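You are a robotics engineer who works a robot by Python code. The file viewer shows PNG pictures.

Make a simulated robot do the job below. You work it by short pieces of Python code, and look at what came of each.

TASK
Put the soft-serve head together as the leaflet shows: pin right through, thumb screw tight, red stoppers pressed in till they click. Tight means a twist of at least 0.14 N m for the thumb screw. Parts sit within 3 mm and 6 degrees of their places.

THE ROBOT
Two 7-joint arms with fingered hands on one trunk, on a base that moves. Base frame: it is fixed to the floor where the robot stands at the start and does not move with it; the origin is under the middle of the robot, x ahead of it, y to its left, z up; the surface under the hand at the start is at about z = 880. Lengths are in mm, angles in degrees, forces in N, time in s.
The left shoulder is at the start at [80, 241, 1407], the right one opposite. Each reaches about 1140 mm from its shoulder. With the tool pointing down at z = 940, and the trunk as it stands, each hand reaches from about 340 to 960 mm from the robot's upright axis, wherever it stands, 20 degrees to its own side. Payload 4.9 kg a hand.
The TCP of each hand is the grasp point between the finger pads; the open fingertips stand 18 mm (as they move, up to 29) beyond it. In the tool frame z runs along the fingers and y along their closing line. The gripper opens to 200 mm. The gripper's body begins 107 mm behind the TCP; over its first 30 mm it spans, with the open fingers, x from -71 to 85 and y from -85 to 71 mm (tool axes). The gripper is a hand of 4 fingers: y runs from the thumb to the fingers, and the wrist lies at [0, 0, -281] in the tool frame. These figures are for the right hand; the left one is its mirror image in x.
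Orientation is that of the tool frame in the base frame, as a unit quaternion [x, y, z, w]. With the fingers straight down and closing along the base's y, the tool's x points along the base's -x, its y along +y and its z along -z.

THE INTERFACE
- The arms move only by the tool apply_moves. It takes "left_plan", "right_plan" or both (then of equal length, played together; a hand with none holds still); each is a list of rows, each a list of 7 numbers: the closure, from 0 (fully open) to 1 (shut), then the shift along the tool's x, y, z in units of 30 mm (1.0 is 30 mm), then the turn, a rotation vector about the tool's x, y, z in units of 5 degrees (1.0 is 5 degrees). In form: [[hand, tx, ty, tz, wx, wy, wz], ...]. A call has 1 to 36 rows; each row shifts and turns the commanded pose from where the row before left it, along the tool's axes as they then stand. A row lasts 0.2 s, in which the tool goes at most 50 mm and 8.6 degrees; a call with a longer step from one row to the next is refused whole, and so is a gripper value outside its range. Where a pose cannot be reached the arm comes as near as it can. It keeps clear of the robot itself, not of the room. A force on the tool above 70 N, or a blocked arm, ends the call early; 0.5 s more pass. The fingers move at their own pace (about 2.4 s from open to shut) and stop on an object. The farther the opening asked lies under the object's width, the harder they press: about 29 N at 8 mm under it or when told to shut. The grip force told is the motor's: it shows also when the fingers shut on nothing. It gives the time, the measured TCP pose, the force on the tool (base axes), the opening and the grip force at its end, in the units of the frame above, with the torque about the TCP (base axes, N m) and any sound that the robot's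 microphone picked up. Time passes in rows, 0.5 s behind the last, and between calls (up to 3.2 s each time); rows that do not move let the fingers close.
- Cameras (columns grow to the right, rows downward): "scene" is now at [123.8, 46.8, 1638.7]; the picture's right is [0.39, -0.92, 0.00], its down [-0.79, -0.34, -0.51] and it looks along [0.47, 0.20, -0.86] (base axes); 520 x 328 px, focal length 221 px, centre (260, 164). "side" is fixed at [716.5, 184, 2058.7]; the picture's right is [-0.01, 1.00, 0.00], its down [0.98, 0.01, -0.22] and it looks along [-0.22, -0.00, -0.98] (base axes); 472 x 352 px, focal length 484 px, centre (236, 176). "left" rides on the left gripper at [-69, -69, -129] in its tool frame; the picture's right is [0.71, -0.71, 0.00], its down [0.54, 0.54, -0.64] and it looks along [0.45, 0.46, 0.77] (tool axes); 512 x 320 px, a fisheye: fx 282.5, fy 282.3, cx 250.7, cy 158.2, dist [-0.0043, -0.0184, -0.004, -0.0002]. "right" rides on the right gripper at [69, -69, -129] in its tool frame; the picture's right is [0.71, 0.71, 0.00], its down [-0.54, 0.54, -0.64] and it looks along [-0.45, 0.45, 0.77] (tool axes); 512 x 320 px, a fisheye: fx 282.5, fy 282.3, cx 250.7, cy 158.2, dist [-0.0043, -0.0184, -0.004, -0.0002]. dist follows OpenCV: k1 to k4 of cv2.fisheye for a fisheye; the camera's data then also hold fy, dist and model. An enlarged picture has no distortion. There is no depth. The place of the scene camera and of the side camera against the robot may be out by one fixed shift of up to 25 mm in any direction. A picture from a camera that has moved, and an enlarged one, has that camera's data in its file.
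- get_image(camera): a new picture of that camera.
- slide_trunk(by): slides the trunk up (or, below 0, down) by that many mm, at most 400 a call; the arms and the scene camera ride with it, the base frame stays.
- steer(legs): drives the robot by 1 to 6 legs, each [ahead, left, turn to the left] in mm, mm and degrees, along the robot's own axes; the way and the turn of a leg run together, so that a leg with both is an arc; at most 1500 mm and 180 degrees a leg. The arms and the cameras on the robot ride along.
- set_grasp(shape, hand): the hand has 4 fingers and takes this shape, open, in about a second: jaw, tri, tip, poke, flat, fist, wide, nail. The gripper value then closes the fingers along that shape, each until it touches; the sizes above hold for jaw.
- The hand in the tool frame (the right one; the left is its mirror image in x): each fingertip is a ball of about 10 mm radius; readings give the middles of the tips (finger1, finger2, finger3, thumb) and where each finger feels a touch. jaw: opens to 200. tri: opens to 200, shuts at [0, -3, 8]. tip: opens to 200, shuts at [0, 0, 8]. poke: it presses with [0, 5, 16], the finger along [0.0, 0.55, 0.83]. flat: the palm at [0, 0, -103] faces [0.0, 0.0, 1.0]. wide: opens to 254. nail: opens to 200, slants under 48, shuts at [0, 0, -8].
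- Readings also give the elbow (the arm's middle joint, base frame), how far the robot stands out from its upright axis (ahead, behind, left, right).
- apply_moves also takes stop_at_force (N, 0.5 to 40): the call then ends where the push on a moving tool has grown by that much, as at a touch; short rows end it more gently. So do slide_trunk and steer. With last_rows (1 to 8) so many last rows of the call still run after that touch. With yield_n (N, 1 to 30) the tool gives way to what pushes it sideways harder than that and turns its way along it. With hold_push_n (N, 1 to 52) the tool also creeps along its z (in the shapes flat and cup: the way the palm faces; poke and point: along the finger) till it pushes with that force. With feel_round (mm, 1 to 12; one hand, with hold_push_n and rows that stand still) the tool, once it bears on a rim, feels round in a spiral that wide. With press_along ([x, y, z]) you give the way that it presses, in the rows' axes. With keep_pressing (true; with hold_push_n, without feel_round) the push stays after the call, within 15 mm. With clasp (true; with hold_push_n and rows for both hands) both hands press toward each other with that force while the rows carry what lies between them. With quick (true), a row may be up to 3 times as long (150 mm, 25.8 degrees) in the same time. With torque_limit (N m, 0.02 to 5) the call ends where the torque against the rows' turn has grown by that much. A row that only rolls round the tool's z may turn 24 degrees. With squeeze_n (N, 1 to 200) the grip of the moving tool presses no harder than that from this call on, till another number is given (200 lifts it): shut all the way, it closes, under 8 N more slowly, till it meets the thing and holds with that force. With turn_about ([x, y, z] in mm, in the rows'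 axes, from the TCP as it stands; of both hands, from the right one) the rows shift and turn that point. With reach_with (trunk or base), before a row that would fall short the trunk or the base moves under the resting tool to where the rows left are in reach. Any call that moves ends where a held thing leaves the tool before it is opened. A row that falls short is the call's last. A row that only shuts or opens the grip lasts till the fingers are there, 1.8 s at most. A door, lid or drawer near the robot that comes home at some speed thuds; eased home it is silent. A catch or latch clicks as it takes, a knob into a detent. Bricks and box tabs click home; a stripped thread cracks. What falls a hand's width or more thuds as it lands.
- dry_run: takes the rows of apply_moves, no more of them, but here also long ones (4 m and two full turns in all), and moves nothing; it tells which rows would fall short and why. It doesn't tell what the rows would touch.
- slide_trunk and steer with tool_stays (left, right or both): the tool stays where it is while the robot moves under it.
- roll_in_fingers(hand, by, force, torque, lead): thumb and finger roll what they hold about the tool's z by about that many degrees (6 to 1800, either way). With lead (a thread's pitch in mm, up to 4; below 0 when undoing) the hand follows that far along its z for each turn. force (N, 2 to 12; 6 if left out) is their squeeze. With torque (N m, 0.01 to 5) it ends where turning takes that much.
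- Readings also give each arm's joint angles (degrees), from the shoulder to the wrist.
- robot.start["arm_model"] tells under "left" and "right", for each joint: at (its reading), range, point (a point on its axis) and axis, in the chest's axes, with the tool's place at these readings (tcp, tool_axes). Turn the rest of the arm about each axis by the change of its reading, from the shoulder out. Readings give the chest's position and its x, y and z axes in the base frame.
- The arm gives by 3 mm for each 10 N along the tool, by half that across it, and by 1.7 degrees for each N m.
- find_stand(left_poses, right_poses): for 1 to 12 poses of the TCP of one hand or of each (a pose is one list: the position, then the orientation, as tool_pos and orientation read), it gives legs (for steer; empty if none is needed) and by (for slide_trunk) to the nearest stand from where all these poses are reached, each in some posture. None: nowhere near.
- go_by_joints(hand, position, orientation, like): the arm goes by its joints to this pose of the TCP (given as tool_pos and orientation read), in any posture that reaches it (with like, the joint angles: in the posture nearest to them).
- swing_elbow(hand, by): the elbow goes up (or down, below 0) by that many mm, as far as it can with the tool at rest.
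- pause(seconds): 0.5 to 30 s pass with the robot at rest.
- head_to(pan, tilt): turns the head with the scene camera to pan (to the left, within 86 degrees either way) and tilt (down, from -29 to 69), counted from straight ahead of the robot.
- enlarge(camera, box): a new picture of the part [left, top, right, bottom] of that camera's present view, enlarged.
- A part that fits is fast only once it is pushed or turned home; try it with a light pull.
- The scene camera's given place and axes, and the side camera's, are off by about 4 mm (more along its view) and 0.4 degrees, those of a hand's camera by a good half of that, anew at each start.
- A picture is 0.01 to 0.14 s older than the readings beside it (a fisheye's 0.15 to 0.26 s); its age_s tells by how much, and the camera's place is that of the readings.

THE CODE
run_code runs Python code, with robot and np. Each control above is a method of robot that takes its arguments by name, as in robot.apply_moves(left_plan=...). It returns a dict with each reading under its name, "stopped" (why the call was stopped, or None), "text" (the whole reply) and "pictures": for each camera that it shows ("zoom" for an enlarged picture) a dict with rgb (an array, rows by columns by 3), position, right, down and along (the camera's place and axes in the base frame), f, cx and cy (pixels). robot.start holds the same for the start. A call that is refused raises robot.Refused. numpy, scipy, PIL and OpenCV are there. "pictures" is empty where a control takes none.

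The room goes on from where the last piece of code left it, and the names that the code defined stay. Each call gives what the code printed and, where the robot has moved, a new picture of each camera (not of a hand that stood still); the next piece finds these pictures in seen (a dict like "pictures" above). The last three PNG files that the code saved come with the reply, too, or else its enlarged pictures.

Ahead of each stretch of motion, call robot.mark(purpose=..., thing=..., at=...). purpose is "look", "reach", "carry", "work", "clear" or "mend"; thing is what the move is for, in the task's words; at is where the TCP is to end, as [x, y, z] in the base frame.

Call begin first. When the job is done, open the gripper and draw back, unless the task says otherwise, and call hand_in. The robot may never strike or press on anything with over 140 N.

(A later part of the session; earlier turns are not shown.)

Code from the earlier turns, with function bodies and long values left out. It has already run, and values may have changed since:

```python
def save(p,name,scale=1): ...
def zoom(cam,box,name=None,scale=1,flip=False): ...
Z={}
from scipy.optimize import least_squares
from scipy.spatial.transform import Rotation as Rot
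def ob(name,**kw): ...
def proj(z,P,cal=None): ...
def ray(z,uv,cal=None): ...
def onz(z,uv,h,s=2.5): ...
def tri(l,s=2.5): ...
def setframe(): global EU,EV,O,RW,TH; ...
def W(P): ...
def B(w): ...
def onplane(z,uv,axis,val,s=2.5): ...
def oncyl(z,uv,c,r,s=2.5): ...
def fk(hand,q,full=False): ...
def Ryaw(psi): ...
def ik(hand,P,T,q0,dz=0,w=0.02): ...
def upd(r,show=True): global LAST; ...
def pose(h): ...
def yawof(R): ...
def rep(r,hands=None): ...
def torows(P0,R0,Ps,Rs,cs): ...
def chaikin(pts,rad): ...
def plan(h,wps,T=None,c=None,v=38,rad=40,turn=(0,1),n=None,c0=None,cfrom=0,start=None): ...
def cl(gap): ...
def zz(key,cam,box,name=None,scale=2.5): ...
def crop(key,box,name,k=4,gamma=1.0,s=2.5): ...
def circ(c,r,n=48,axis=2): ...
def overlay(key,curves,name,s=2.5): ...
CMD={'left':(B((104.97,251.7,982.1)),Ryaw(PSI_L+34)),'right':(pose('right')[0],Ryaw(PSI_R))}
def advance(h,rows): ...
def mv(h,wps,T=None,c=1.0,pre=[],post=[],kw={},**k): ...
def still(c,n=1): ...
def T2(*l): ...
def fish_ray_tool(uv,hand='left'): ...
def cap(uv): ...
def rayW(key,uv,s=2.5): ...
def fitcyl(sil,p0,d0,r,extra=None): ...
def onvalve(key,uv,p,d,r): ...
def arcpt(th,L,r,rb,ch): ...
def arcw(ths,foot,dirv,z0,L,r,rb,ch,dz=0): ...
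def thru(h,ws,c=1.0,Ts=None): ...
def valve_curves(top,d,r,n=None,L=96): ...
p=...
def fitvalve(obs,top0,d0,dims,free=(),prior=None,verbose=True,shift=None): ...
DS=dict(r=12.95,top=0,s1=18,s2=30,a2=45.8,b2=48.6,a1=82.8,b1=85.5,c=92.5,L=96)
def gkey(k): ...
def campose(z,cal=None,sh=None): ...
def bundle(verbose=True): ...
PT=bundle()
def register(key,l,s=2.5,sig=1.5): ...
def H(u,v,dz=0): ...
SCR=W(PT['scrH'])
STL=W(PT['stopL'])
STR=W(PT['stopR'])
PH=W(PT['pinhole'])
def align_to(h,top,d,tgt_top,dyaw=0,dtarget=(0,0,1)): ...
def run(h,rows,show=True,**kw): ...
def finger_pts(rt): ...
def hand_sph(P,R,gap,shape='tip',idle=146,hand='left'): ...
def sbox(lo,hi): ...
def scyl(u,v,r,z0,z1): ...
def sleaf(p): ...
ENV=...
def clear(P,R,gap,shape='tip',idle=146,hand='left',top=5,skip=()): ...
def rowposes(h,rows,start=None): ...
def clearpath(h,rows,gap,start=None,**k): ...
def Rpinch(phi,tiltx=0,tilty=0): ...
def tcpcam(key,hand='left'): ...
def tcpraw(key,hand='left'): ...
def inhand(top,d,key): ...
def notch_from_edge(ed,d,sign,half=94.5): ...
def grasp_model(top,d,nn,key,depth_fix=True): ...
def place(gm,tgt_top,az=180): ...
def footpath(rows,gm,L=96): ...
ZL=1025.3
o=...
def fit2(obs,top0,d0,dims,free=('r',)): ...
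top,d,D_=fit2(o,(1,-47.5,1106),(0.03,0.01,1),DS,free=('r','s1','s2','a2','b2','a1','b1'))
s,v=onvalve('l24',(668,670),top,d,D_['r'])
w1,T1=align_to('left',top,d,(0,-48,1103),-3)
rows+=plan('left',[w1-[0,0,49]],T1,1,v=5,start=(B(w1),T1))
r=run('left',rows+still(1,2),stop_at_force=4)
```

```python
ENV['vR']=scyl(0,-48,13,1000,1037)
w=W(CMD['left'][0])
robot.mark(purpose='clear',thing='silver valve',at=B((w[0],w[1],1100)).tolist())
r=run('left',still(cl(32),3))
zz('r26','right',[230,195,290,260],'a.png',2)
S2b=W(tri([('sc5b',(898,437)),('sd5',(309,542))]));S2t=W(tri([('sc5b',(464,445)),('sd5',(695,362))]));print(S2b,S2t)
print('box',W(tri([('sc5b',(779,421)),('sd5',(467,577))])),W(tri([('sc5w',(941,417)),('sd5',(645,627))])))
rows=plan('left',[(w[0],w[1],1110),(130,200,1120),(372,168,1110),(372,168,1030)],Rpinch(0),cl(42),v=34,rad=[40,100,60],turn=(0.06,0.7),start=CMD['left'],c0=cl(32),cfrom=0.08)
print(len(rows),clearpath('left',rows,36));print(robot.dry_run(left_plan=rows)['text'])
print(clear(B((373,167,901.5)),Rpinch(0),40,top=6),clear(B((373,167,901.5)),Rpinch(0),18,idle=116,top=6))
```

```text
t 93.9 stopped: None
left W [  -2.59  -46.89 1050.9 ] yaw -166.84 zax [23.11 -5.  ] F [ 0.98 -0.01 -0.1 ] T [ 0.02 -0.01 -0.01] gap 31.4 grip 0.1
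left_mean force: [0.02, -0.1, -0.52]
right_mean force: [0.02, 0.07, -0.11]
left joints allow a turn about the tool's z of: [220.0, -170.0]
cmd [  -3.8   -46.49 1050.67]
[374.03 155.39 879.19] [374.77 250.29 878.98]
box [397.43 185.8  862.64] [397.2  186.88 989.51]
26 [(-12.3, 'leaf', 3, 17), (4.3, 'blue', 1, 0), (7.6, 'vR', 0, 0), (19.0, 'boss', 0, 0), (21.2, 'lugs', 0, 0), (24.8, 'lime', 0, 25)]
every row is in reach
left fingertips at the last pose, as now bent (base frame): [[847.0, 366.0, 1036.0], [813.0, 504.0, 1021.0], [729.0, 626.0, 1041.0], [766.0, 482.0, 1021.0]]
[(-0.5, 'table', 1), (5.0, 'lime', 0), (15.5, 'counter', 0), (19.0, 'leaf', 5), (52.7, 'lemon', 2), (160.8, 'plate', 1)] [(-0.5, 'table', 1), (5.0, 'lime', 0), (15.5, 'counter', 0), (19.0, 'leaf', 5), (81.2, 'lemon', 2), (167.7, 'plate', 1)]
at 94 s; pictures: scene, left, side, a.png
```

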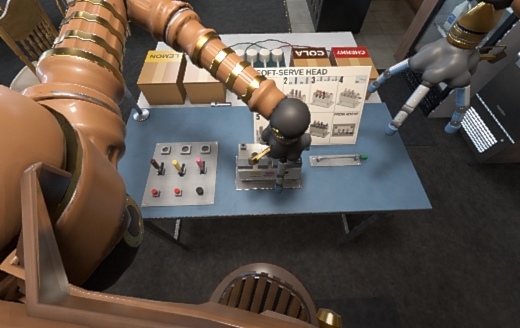

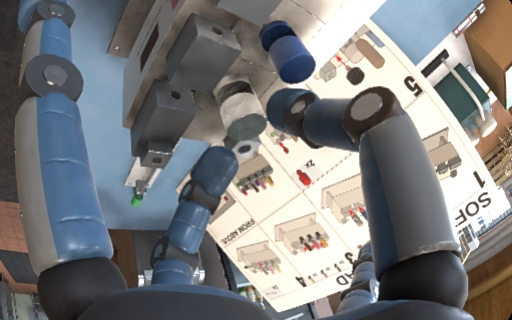

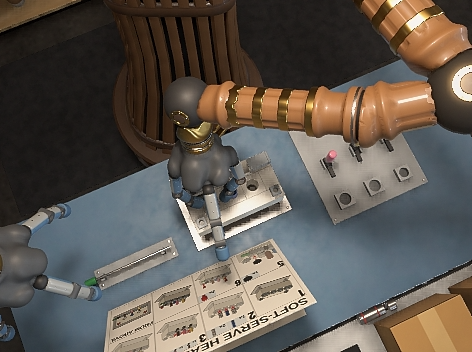

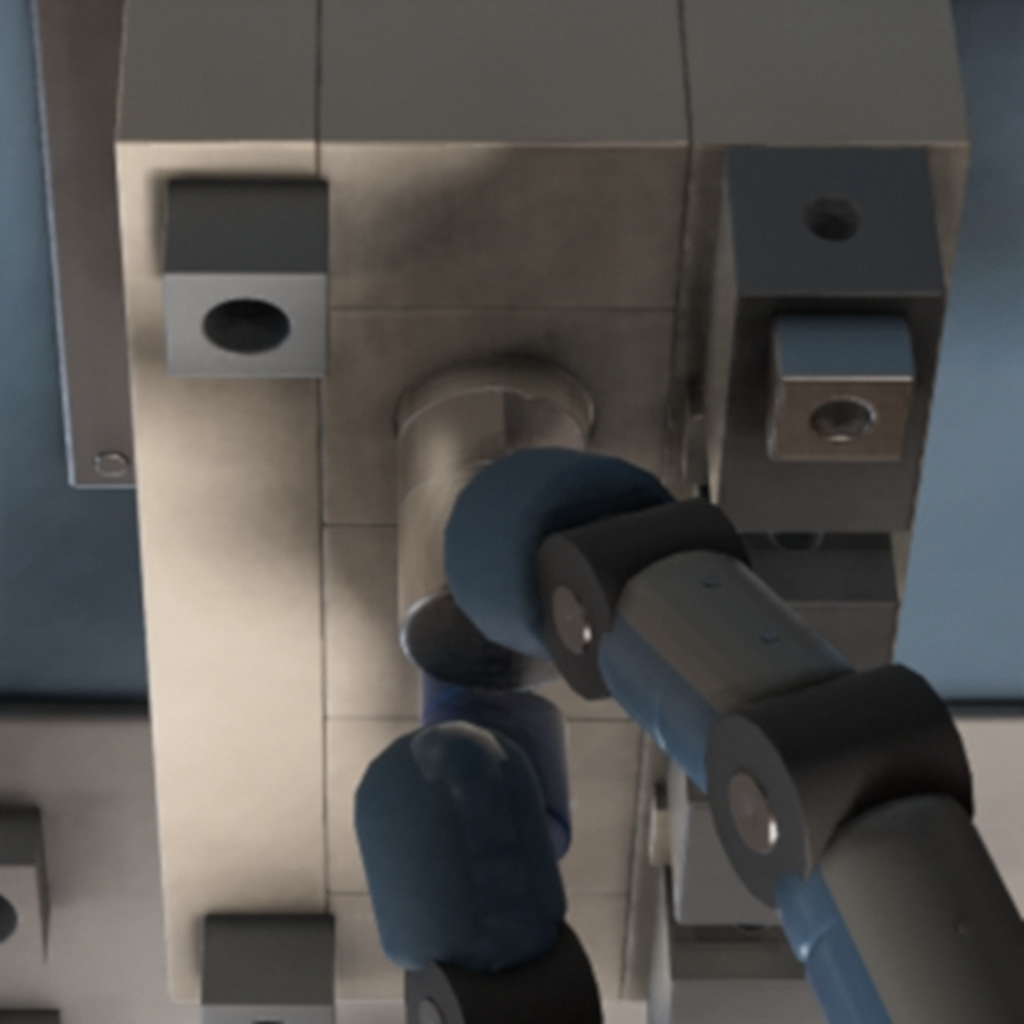

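```python
rows=plan('left',[(w[0],w[1],1110),(110,225,1120),(372,240,1100),(372,168,1050),(372,168,1025)],Rpinch(0),cl(42),v=34,rad=[40,100,35,20],turn=(0.06,0.6),start=CMD['left'],c0=cl(32),cfrom=0.08)
cp=clearpath('left',rows,36);print(len(rows),cp)
assert cp[0][0]>3
robot.mark(purpose='mend',thing='silver valve',at=B((373,167,902)).tolist())
r=run('left',rows)
print(r['left_joint angles'])
zz('l27','left',[190,10,350,170],'a.png')
zz('r27','right',[230,195,290,260],'b.png')
zz('sc27','scene',[170,40,270,120],'c.png')
```

```text
30 [(4.0, 'blue', 1, 0), (7.3, 'vR', 0, 0), (18.8, 'boss', 0, 0), (20.6, 'lime', 0, 29), (20.9, 'lugs', 0, 0), (26.3, 'leaf', 3, 18)]
t 101.0 stopped: None
left W [ 371.19  167.3  1024.5 ] yaw -65.60 zax [-0.19 -0.12] F [ 0.53  0.2  -0.9 ] T [0.01 0.   0.02] gap 41.4 grip 0.0
left joints allow a turn about the tool's z of: [210.0, -130.0]
cmd [ 372.  168. 1025.]
[54.0, 89.4, -101.0, 73.3, 92.4, -78.8, 43.5]
at 101 s; pictures: scene, left, side, a.png, b.png, c.png
```

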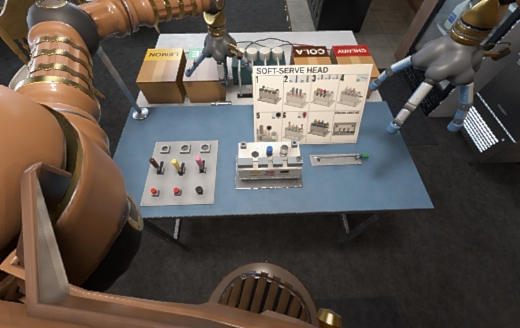

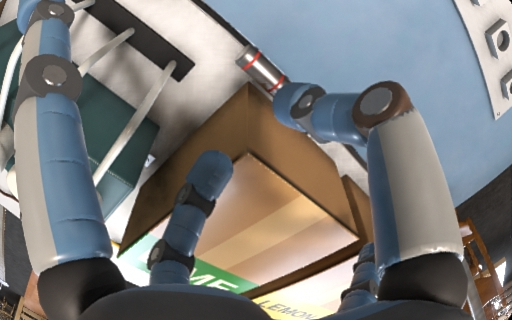

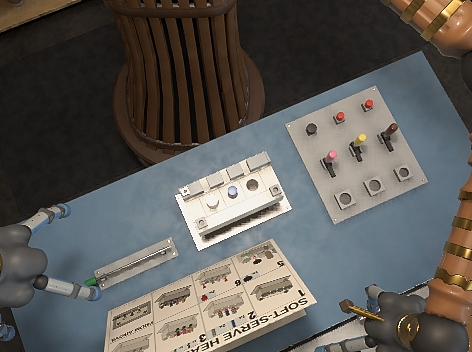

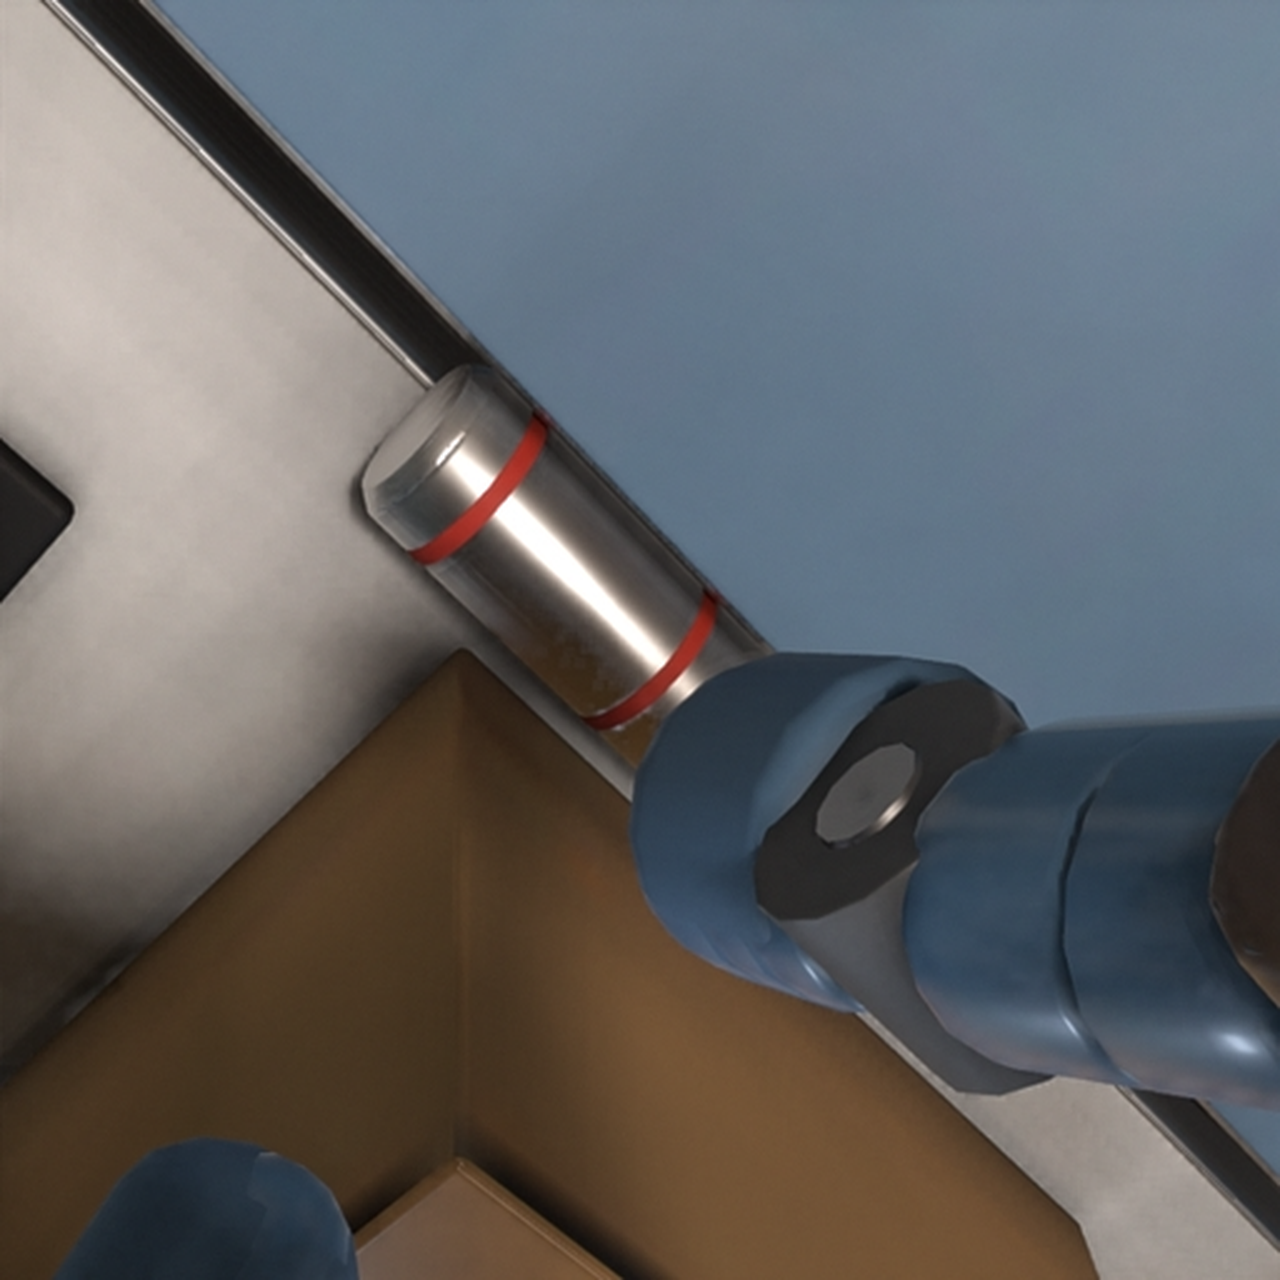

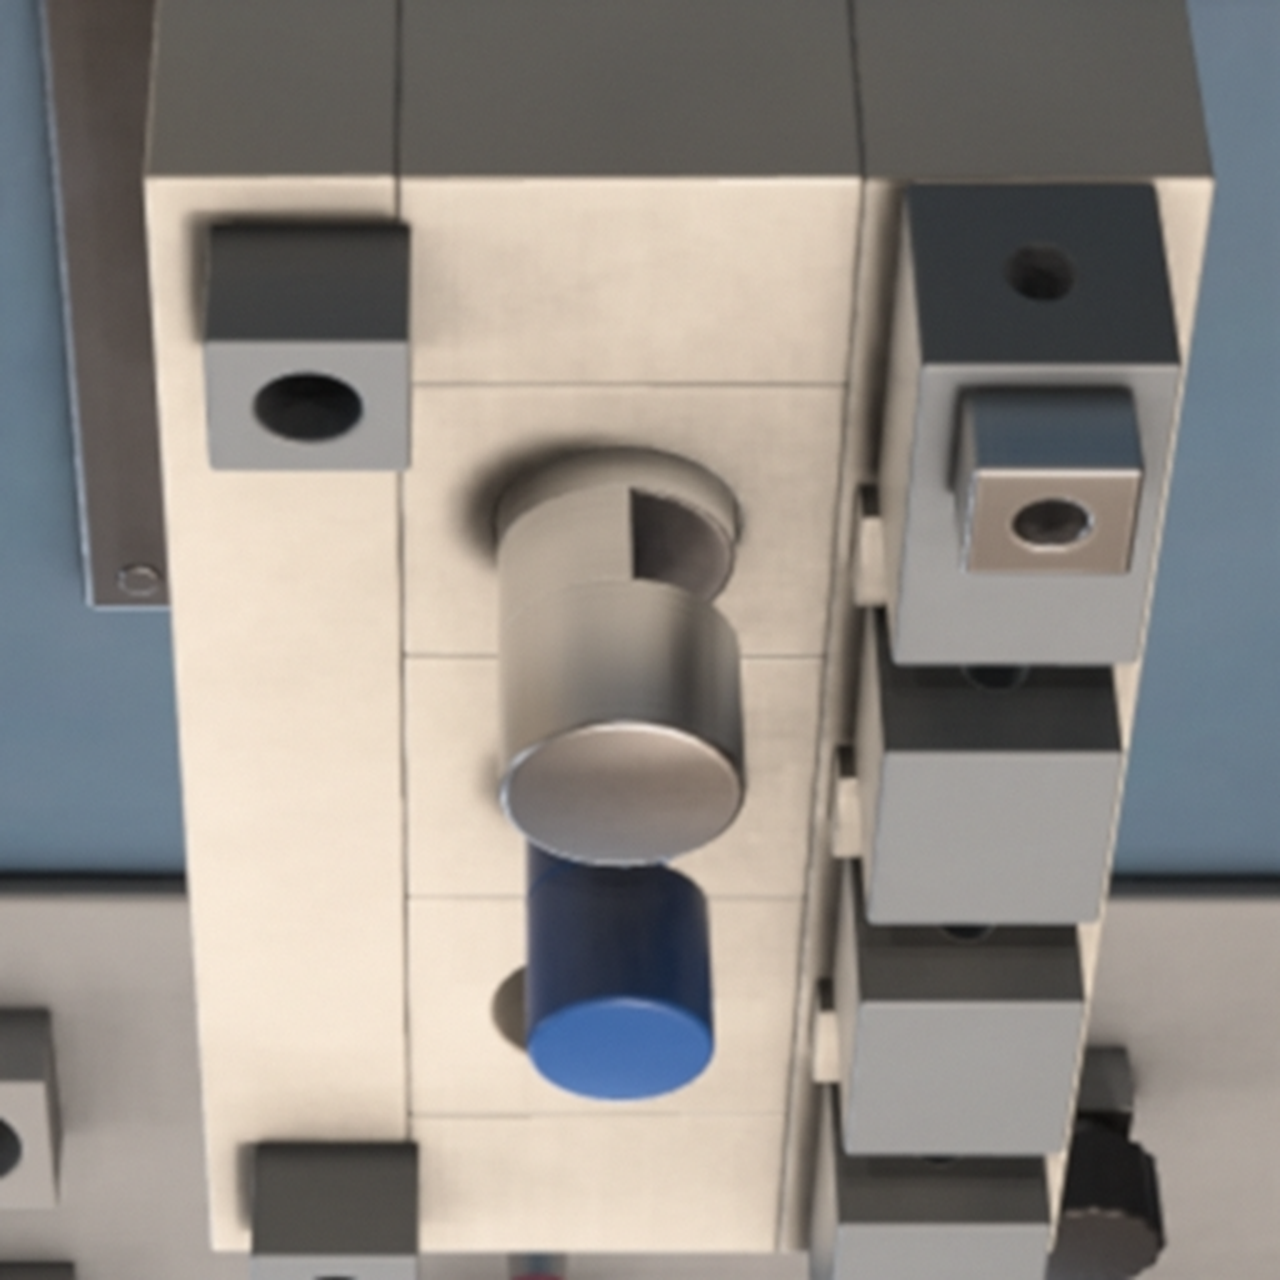

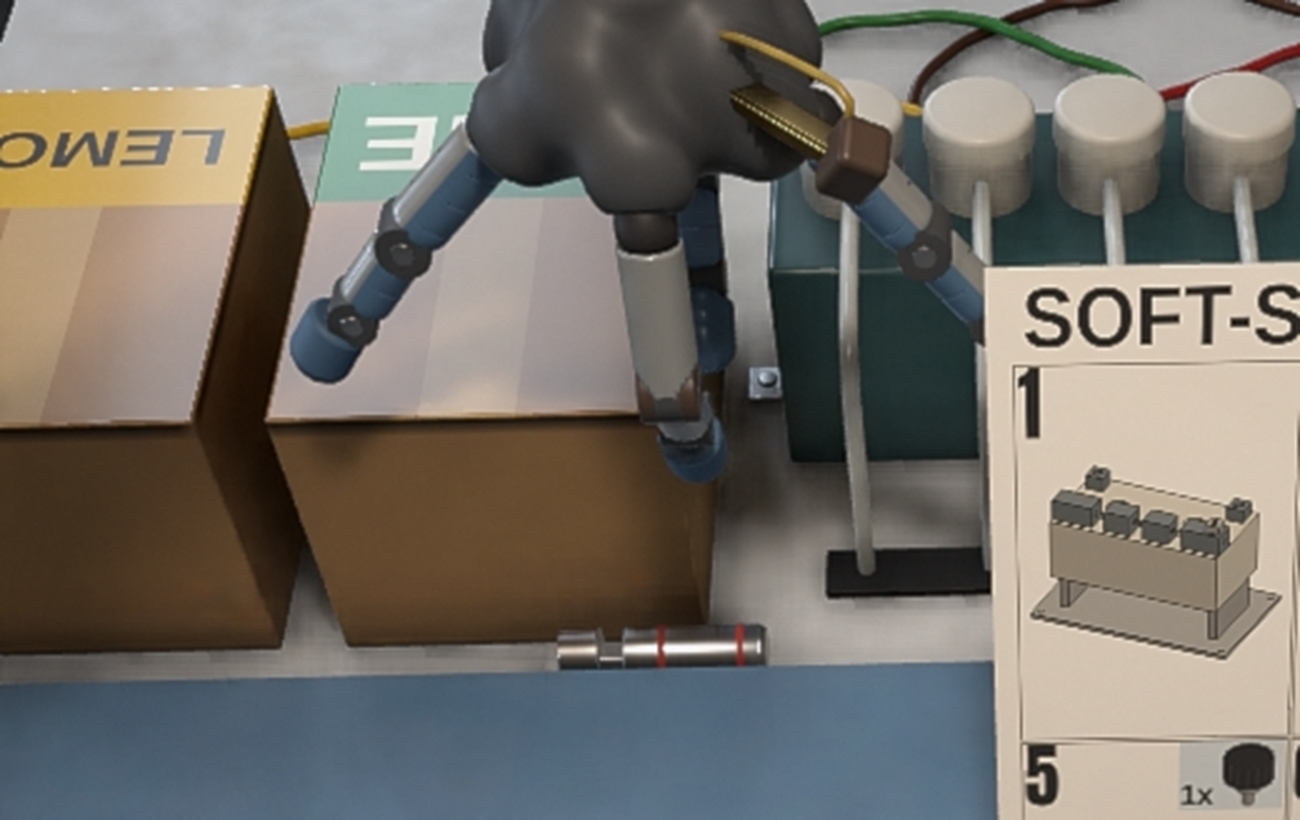

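```python
print('box bottom',W(tri([('l27',(463,650)),('sd5',(467,577)),('sc5b',(779,421))])),onplane(Z['l27'],(463,650),2,864))
print('box top',W(tri([('l27',(461,1160)),('sd5',(645,627)),('sc5w',(941,417))])),onplane(Z['l27'],(461,1160),2,989.5))
print('edge',[onplane(Z['l27'],p,2,883) for p in [(158,0),(490,350),(772,645)]])
print('counter edge',[onplane(Z['l27'],p,2,864) for p in [(52,0),(430,385)]])
o={'l27':dict(sil=[(385,530),(450,590),(560,692),(620,748)],b1=[(480,497),(440,533),(515,455)],a1=[(493,510),(452,546),(528,468)],b2=[(660,672),(620,703),(695,630)],a2=[(672,683),(632,714),(706,642)],L=[(420,410),(385,447),(430,440),(390,478)]),
'sd5':dict(sil=[(370,582),(460,539),(570,485),(680,434)],top=[(712,355),(722,400)],b1=[(358,520),(372,560)],b2=[(512,450)]),
'l6s2':dict(sil=[(200,607),(400,675),(600,742),(860,830)],top=[(950,800),(968,755)],s2=[(700,735),(722,690)])}
top,d,D_=fit2(o,(374,250,879),(0,1,0),DS,free=())
print(tcpcam('l27'),tcpraw('l27'))
overlay('l27',valve_curves(top,d,12.78),'a.png',2)
```

```text
box bottom [396.74 186.54 863.84] [396.54 188.5  864.  ]
box top [396.42 187.38 991.44] [398.24 190.67 989.5 ]
edge [array([357.63,  98.75, 883.  ]), array([357.88, 155.58, 883.  ]), array([357.91, 214.31, 883.  ])]
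counter edge [array([371.02,  89.09, 864.  ]), array([371.19, 156.83, 864.  ])]
rms 0.87 top [373.45 250.59 877.22] bottom [373.41 154.59 878.13] {}
[ 372.07  167.13 1026.28] [ 371.41  168.63 1025.52]
at 101 s; pictures: a.png
```

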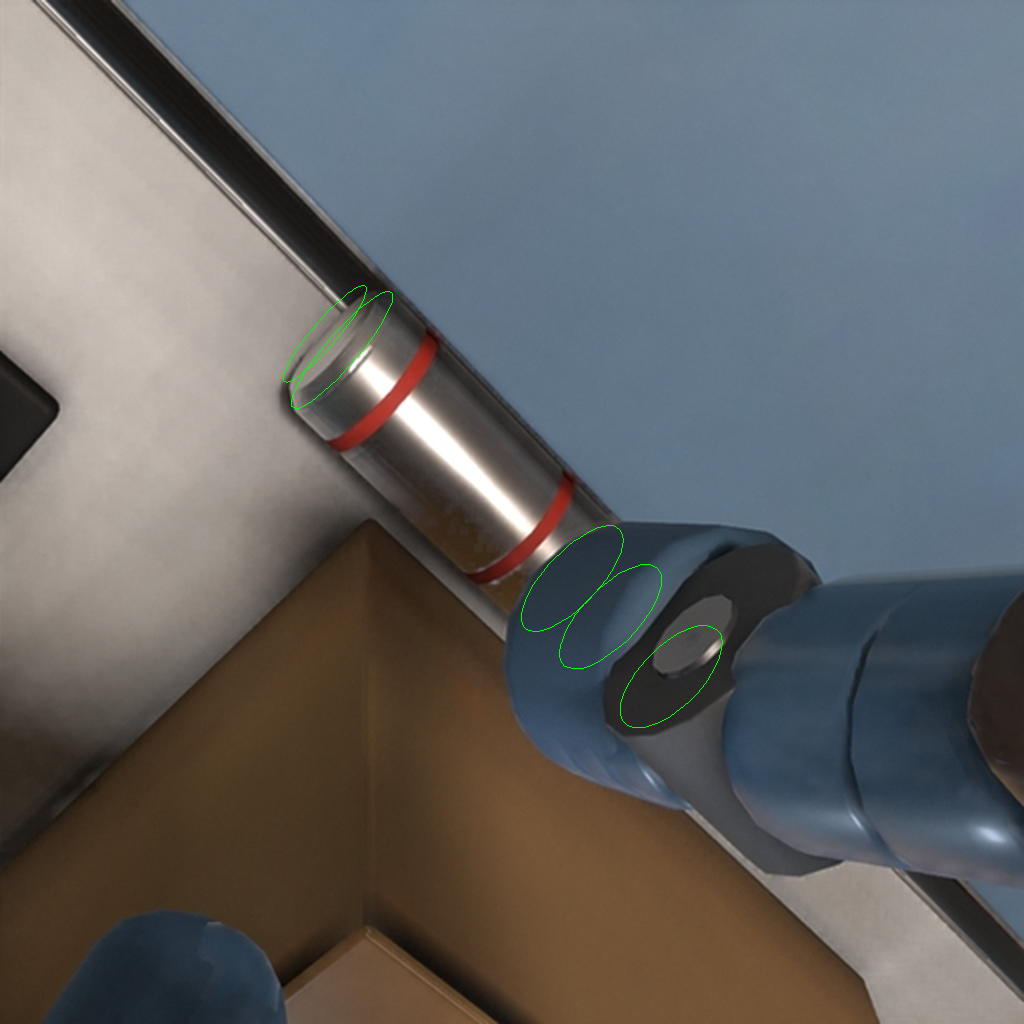

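```python
print('bracket',onplane(Z['sc27'],(750,400),2,866),onplane(Z['sc27'],(780,400),2,866),'teal',onplane(Z['sc27'],(791,461),2,865),'tube foot',onplane(Z['sc27'],(866,573),2,870),'plate',onplane(Z['l27'],(74,510),2,869))
zz('l27w','left',[60,0,300,240],'a.png',2)
ENV.update(counter=sbox((371,-600,830),(800,620,864.5)),table=sbox((-168,-580,850),(358,620,883)),lime=sbox((396.5,187,860),(650,352,991.5)),teal=sbox((515,-80,860),(650,146,1030)),blackplate=sbox((420,-80,860),(455,128,870)),tubes=sbox((430,-80,860),(520,114,1010)),bracket=sbox((555,140,860),(585,168,872)))
def rake_pose(tip,ty):
    R=Rpinch(0,0,ty);return B(tip)-R@np.array([146,0,-12.5]),R
for ty in [-27,-35,-41]:
    for tip in [(374,268,880),(374,225,880)]:
        P,R=rake_pose(tip,ty);print(ty,W(P),clear(P,R,30,top=5))
for ty in [3,-3]:
    R=Rpinch(-90,0,ty);print(R[:,0]@RW,clear(B((371.5,166.5,890)),R,112,top=6),clear(B((371.5,166.5,890)),R,94,idle=130,top=6))
```

```text
bracket [563.68 171.22 866.  ] [563.19 155.93 866.  ] teal [518.2  149.22 865.  ] tube foot [431.56 110.5  870.  ] plate [419.9  130.93 869.  ]
-27 [374.   132.24 935.15] [(4.5, 'counter', 2), (4.8, 'table', 2), (8.5, 'lime', 2), (19.1, 'tubes', 0), (45.7, 'leaf', 3)]
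-27 [374.    89.24 935.15] [(-17.1, 'tubes', 0), (4.5, 'counter', 2), (4.8, 'table', 2), (8.5, 'lime', 2), (13.5, 'leaf', 5)]
-35 [374.   141.23 953.5 ] [(2.4, 'lime', 0), (4.5, 'counter', 2), (4.8, 'table', 2), (26.8, 'tubes', 0), (46.4, 'leaf', 3)]
-35 [374.    98.23 953.5 ] [(-7.0, 'tubes', 0), (4.5, 'counter', 2), (4.8, 'table', 2), (8.5, 'lime', 2), (44.3, 'leaf', 1)]
-41 [374.   149.61 966.35] [(-1.9, 'lime', 0), (4.5, 'counter', 2), (4.8, 'table', 2), (32.4, 'tubes', 0), (47.7, 'leaf', 3)]
-41 [374.   106.61 966.35] [(2.2, 'tubes', 0), (4.5, 'counter', 2), (4.8, 'table', 2), (8.5, 'lime', 2), (45.7, 'leaf', 3)]
[1.   0.   0.05] [(0.8, 'table', 3), (5.5, 'lime', 4), (6.5, 'counter', 0), (9.3, 'teal', 2), (11.0, 'tubes', 4), (38.6, 'blackplate', 0)] [(-9.3, 'table', 3), (5.5, 'lime', 4), (6.5, 'counter', 0), (11.0, 'tubes', 4), (13.7, 'teal', 2), (38.6, 'blackplate', 0)]
[ 1.    0.   -0.05] [(1.1, 'lime', 4), (2.1, 'table', 0), (2.5, 'tubes', 4), (6.5, 'counter', 0), (9.1, 'teal', 2), (32.5, 'bracket', 2)] [(1.1, 'lime', 4), (2.1, 'table', 1), (2.5, 'tubes', 4), (6.5, 'counter', 0), (13.6, 'teal', 2), (39.4, 'blackplate', 0)]
at 101 s; pictures: a.png
```

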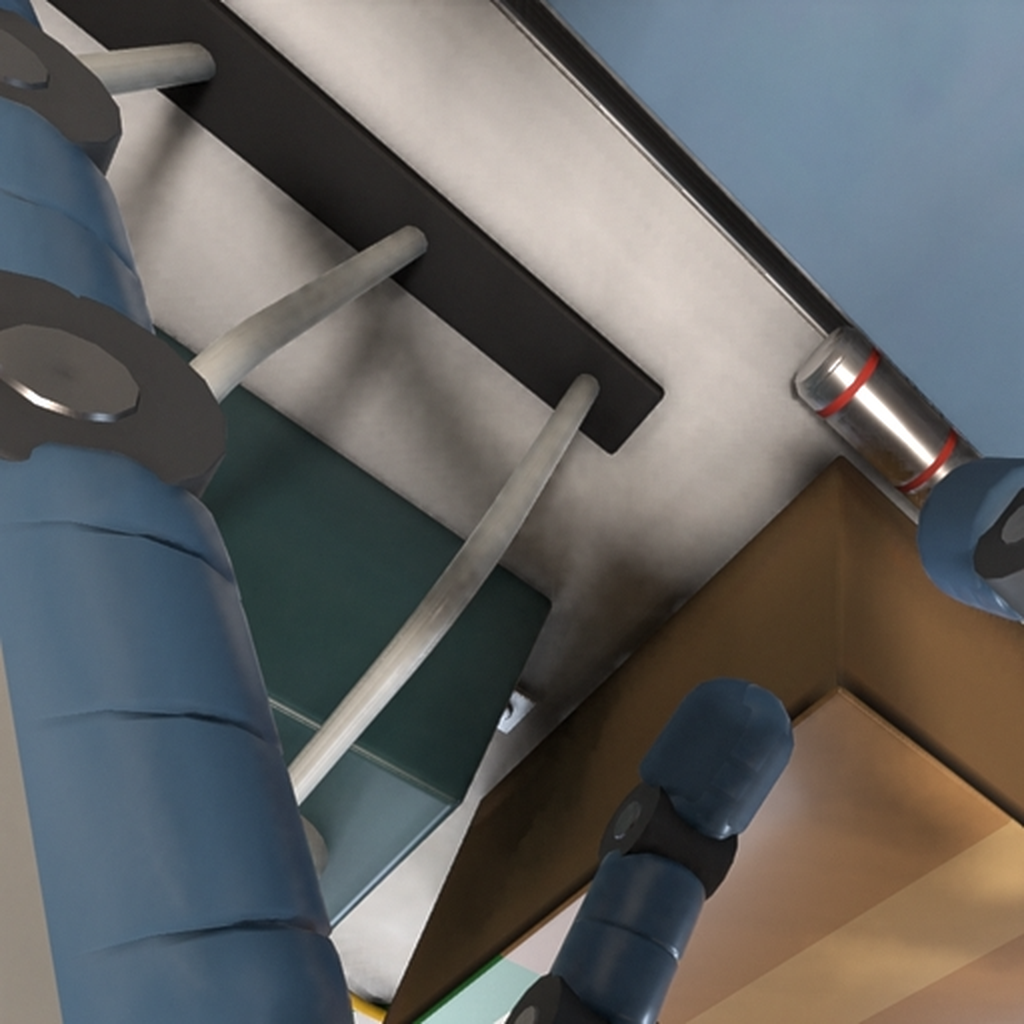

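```python
tb=[W(tri([('l27w',np.array(a)*1.25),('sc27',b)])) for a,b in [((587,385),(866,573)),((455,590),(849,360)),((300,790),(850,215))]];print(tb)
def scaps(pts,r):
    pts=np.array(pts,float)
    def f(p):
        o=[]
        for a,b in zip(pts[:-1],pts[1:]):
            t=np.clip((p-a)@(b-a)/((b-a)@(b-a)),0,1);o.append(np.linalg.norm(p-a-t[:,None]*(b-a),axis=1)-r)
        return np.min(o,0)
    return f
ENV['tubes']=scaps(tb+[tb[2]+[40,0,0]],6);ENV['tubes2']=scaps(np.array(tb+[tb[2]+[40,0,0]])-[0,58,0],6)
for ty in [-30,-33]:
    for tip in [(374,268,880),(374,224,880)]:
        P,R=rake_pose(tip,ty);print(ty,W(P),clear(P,R,20,top=6))
P,R=rake_pose((374,268,880),-31);wp=W(P)
rows=plan('left',[(374,wp[1],1020),wp+[0,0,35]],R,cl(20),v=14,rad=25,turn=(0,0.55),start=CMD['left'])
print(len(rows),clearpath('left',rows,25));print(robot.dry_run(left_plan=rows)['text'])
```

```text
[array([437.62, 111.43, 864.52]), array([449.6 , 111.53, 975.5 ]), array([ 439.34,  105.92, 1052.9 ])]
-30 [374.   135.31 942.17] [(4.5, 'counter', 2), (4.8, 'table', 2), (6.8, 'lime', 0), (30.2, 'tubes', 0), (45.8, 'leaf', 3), (47.5, 'tubes2', 3)]
-30 [374.    91.31 942.17] [(-5.7, 'tubes', 0), (4.5, 'counter', 2), (4.8, 'table', 2), (8.5, 'lime', 2), (24.0, 'leaf', 5), (42.0, 'tubes2', 0)]
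-33 [374.   138.75 949.03] [(3.4, 'lime', 0), (4.5, 'counter', 2), (4.8, 'table', 2), (34.6, 'tubes', 0), (46.1, 'leaf', 3), (46.7, 'tubes2', 3)]
-33 [374.    94.75 949.03] [(-2.5, 'tubes', 0), (4.5, 'counter', 2), (4.8, 'table', 2), (8.5, 'lime', 2), (35.8, 'leaf', 5), (45.6, 'tubes2', 0)]
9 [(8.5, 'lime', 2, 7), (24.8, 'table', 2, 8), (30.7, 'tubes', 0, 6), (31.1, 'leaf', 5, 0), (39.5, 'counter', 2, 8), (49.8, 'tubes2', 3, 0)]
every row is in reach
left fingertips at the last pose, as now bent (base frame): [[852.0, 360.0, 1058.0], [833.0, 474.0, 971.0], [749.0, 585.0, 914.0], [777.0, 448.0, 972.0]]
at 101 s; pictures: scene, side
```

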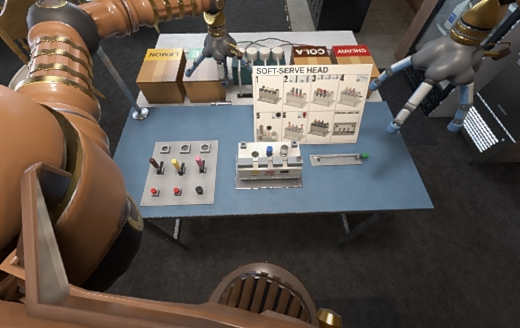

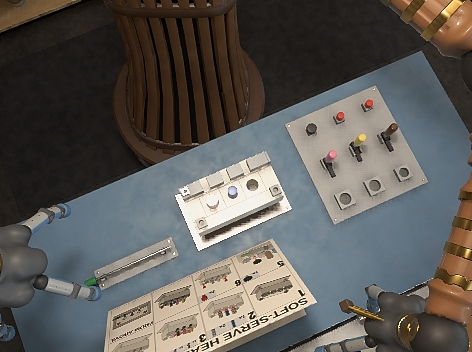

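```python
def rake_pose(tip,ty,lean=0):
    R=Rot.from_rotvec(-np.radians(lean)*EV).as_matrix()@Rpinch(0,0,ty);return B(tip)-R@np.array([146,0,-12.5]),R
ENV['tubes']=scaps([tb[0],tb[1],(475,111,1010),(540,111,1020)],6);ENV['tubes2']=scaps(np.array([tb[0],tb[1],(475,111,1010),(540,111,1020)])-[0,58,0],6)
for lean in [12,16]:
    for tip in [(374.5,268,880),(374.5,224,880)]:
        P,R=rake_pose(tip,-33,lean);print(lean,W(P),clear(P,R,35,top=6))
P,R=rake_pose((374.5,268,880),-33,15);wp=W(P)
rows=plan('left',[(wp[0],wp[1],1020),wp+[0,0,25]],R,cl(35),v=14,rad=25,turn=(0,0.6),start=CMD['left'])
cp=clearpath('left',rows,38);print(len(rows),cp);assert cp[0][0]>4
robot.mark(purpose='mend',thing='silver valve',at=rake_pose((374.5,224,880),-33,15)[0].tolist())
r=run('left',rows+still(cl(35),1))
p,R_=pose('left');print([W(p+R_@np.array(t)) for t in r['left_fingertips']])
zz('sc28','scene',[190,75,260,120],'a.png')
zz('l28','left',[230,60,430,260],'b.png',2)
zz('sd28','side',[340,280,440,352],'c.png',2)
```

```text
12 [360.15 138.75 947.53] [(4.2, 'table', 2), (4.5, 'counter', 2), (9.6, 'lime', 0), (11.7, 'leaf', 3), (44.9, 'tubes', 0), (72.2, 'blackplate', 0)]
12 [360.15  94.75 947.53] [(4.2, 'table', 2), (4.5, 'counter', 2), (8.3, 'leaf', 3), (11.0, 'lime', 2), (24.7, 'tubes', 0), (51.5, 'tubes2', 0)]
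16 [355.47 138.75 946.36] [(0.5, 'leaf', 3), (3.6, 'table', 2), (4.5, 'counter', 2), (10.8, 'lime', 0), (49.5, 'tubes', 0), (74.8, 'blackplate', 0)]
16 [355.47  94.75 946.36] [(-3.8, 'leaf', 3), (3.6, 'table', 2), (4.5, 'counter', 2), (11.0, 'lime', 2), (32.9, 'tubes', 0), (55.5, 'tubes2', 0)]
10 [(3.3, 'leaf', 3, 6), (10.9, 'lime', 2, 5), (16.5, 'table', 2, 9), (29.5, 'counter', 2, 9), (49.6, 'tubes', 0, 9), (65.2, 'lemon', 2, 1)]
Traceback (most recent call last):
  File "code66", line 10, in <module>
    cp=clearpath('left',rows,38);print(len(rows),cp);assert cp[0][0]>4
                                                            ^^^^^^^^^^
AssertionError
at 101 s; pictures: none, as the robot has not moved
```

```python
LEAN=9
for tip in [(374.5,268,880),(374.5,224,880)]:
    P,R=rake_pose(tip,-33,LEAN);print(W(P),clear(P,R,35,top=6))
P,R=rake_pose((374.5,268,880),-33,LEAN);wp=W(P)
rows=plan('left',[(wp[0],wp[1],1020),wp+[0,0,25]],R,cl(35),v=14,rad=25,turn=(0,0.6),start=CMD['left'])
cp=clearpath('left',rows,38);print(len(rows),cp);assert cp[0][0]>4
robot.mark(purpose='mend',thing='silver valve',at=rake_pose((374.5,224,880),-33,LEAN)[0].tolist())
r=run('left',rows+still(cl(35),1))
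p,R_=pose('left');print([W(p+R_@np.array(t)) for t in r['left_fingertips']])
zz('sc28','scene',[190,75,260,120],'a.png')
zz('l28','left',[230,60,430,260],'b.png',2)
zz('sd28','side',[340,280,440,352],'c.png',2)
```

```text
[363.7  138.75 948.18] [(4.5, 'counter', 2), (4.5, 'table', 2), (8.3, 'lime', 0), (20.4, 'leaf', 3), (41.3, 'tubes', 0), (70.1, 'blackplate', 0)]
[363.7   94.75 948.18] [(4.5, 'counter', 2), (4.5, 'table', 2), (11.0, 'lime', 2), (17.5, 'leaf', 3), (18.6, 'tubes', 0), (48.5, 'tubes2', 0)]
9 [(11.0, 'lime', 2, 5), (16.5, 'table', 2, 8), (20.4, 'leaf', 3, 5), (29.5, 'counter', 2, 8), (42.5, 'tubes', 0, 8), (65.2, 'lemon', 2, 1)]
t 103.2 stopped: None
left W [365.68 138.82 970.3 ] yaw -68.24 zax [  7.12 -31.45] F [-0.6 -0.6 -0.1] T [-0.01  0.02  0.01] gap 35.8 grip 0.0
left joints allow a turn about the tool's z of: [190.0, -150.0]
cmd [363.7  138.75 973.18]
[array([ 351.51,   23.88, 1060.7 ]), array([392.61, 134.55, 967.38]), array([377.12, 267.6 , 901.38]), array([339.85, 134.24, 960.5 ])]
at 103 s; pictures: scene, left, side, a.png, b.png, c.png
```

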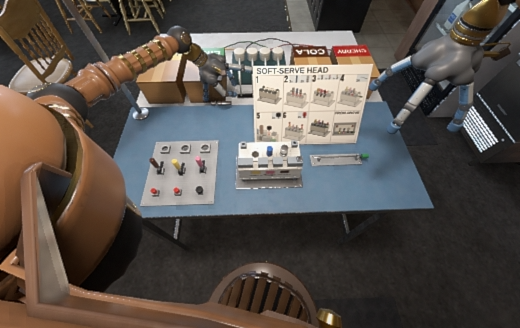

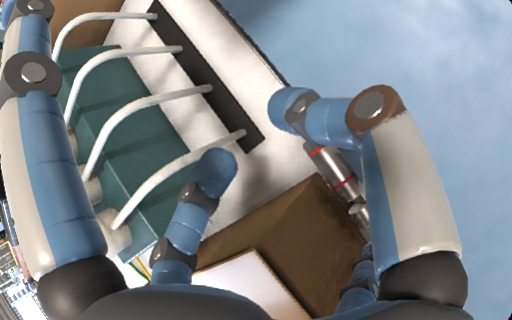

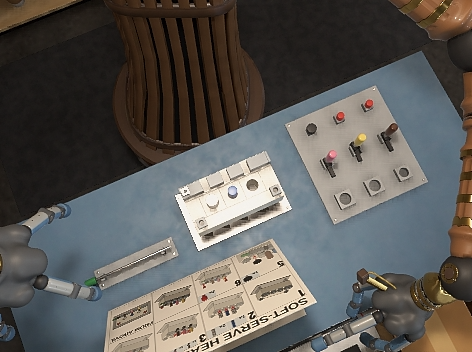

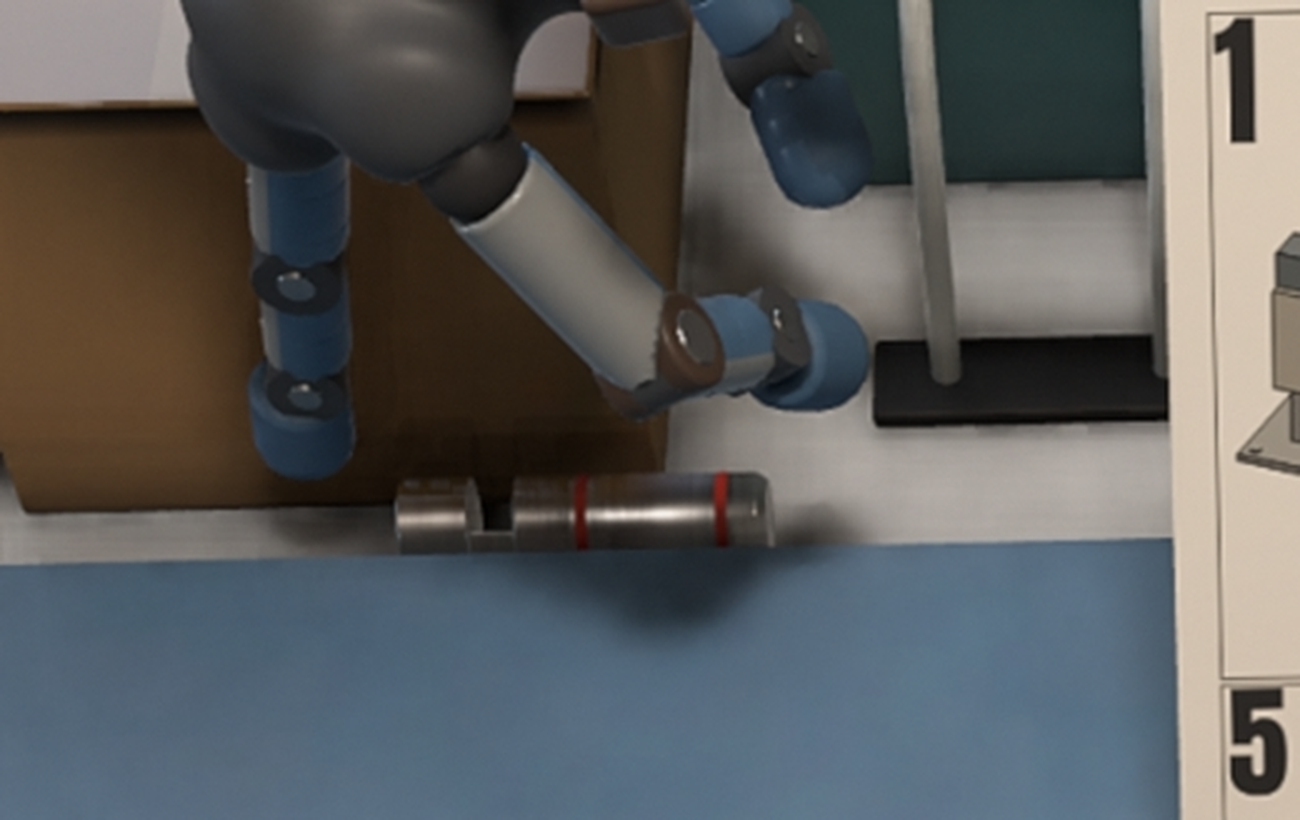

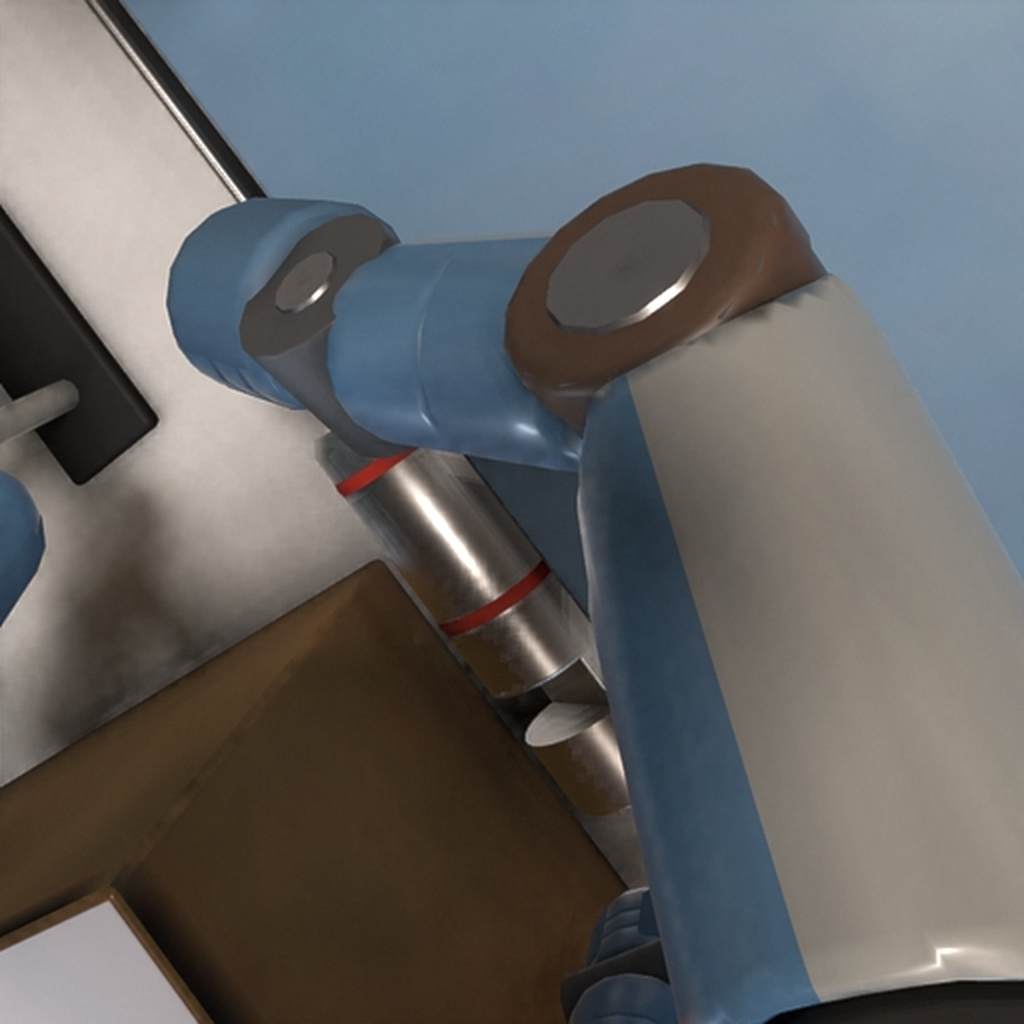

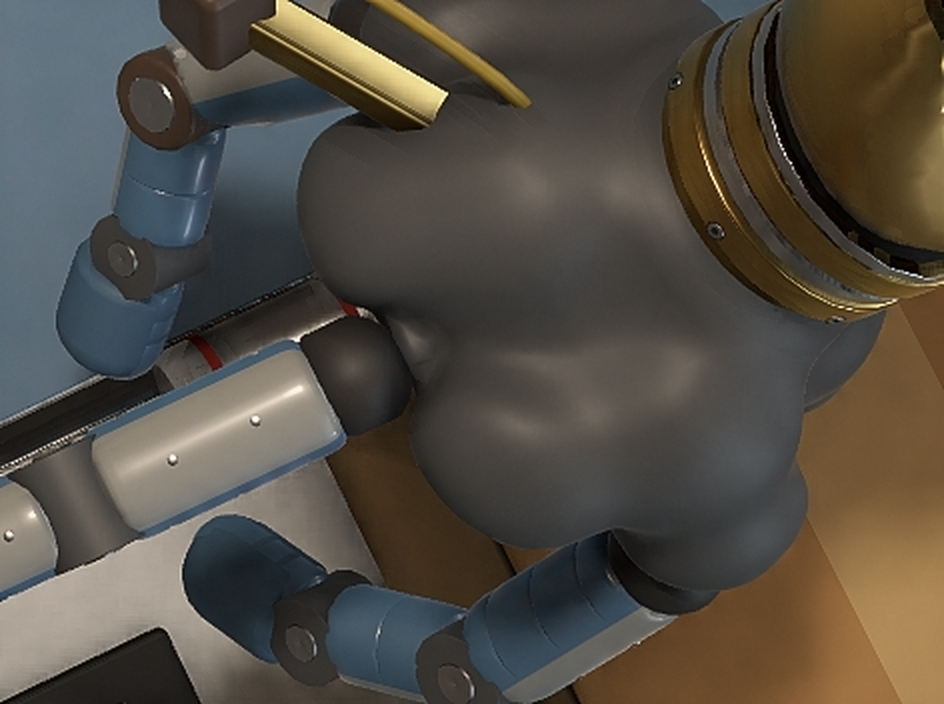

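```python
w=W(CMD['left'][0])
r=mv('left',[w+[-1.5,0,-20],w+[-1.5,-43,-20]],None,cl(35),v=4.5,rad=4,post=still(cl(35),1),kw=dict(stop_at_force=6))
p,R_=pose('left');print([W(p+R_@np.array(t)) for t in r['left_fingertips']])
zz('sc29','scene',[195,80,260,120],'a.png')
zz('l29','left',[230,60,430,260],'b.png',2)
```

```text
t 107.3 stopped: None
left W [365.26  94.5  952.6 ] yaw -68.34 zax [  7.04 -31.37] F [-0.38  0.61 -0.6 ] T [0.01 0.   0.01] gap 35.8 grip 0.1
left_touch: [-, -, [139.5, -1.3, -8.0], -]
left joints allow a turn about the tool's z of: [190.0, -150.0]
cmd [362.2   95.75 953.18]
[array([ 350.94,  -20.6 , 1042.78]), array([393.12,  89.46, 950.16]), array([376.41, 226.01, 884.56]), array([339.42,  89.99, 942.81])]
at 107 s; pictures: scene, left, side, a.png, b.png
```

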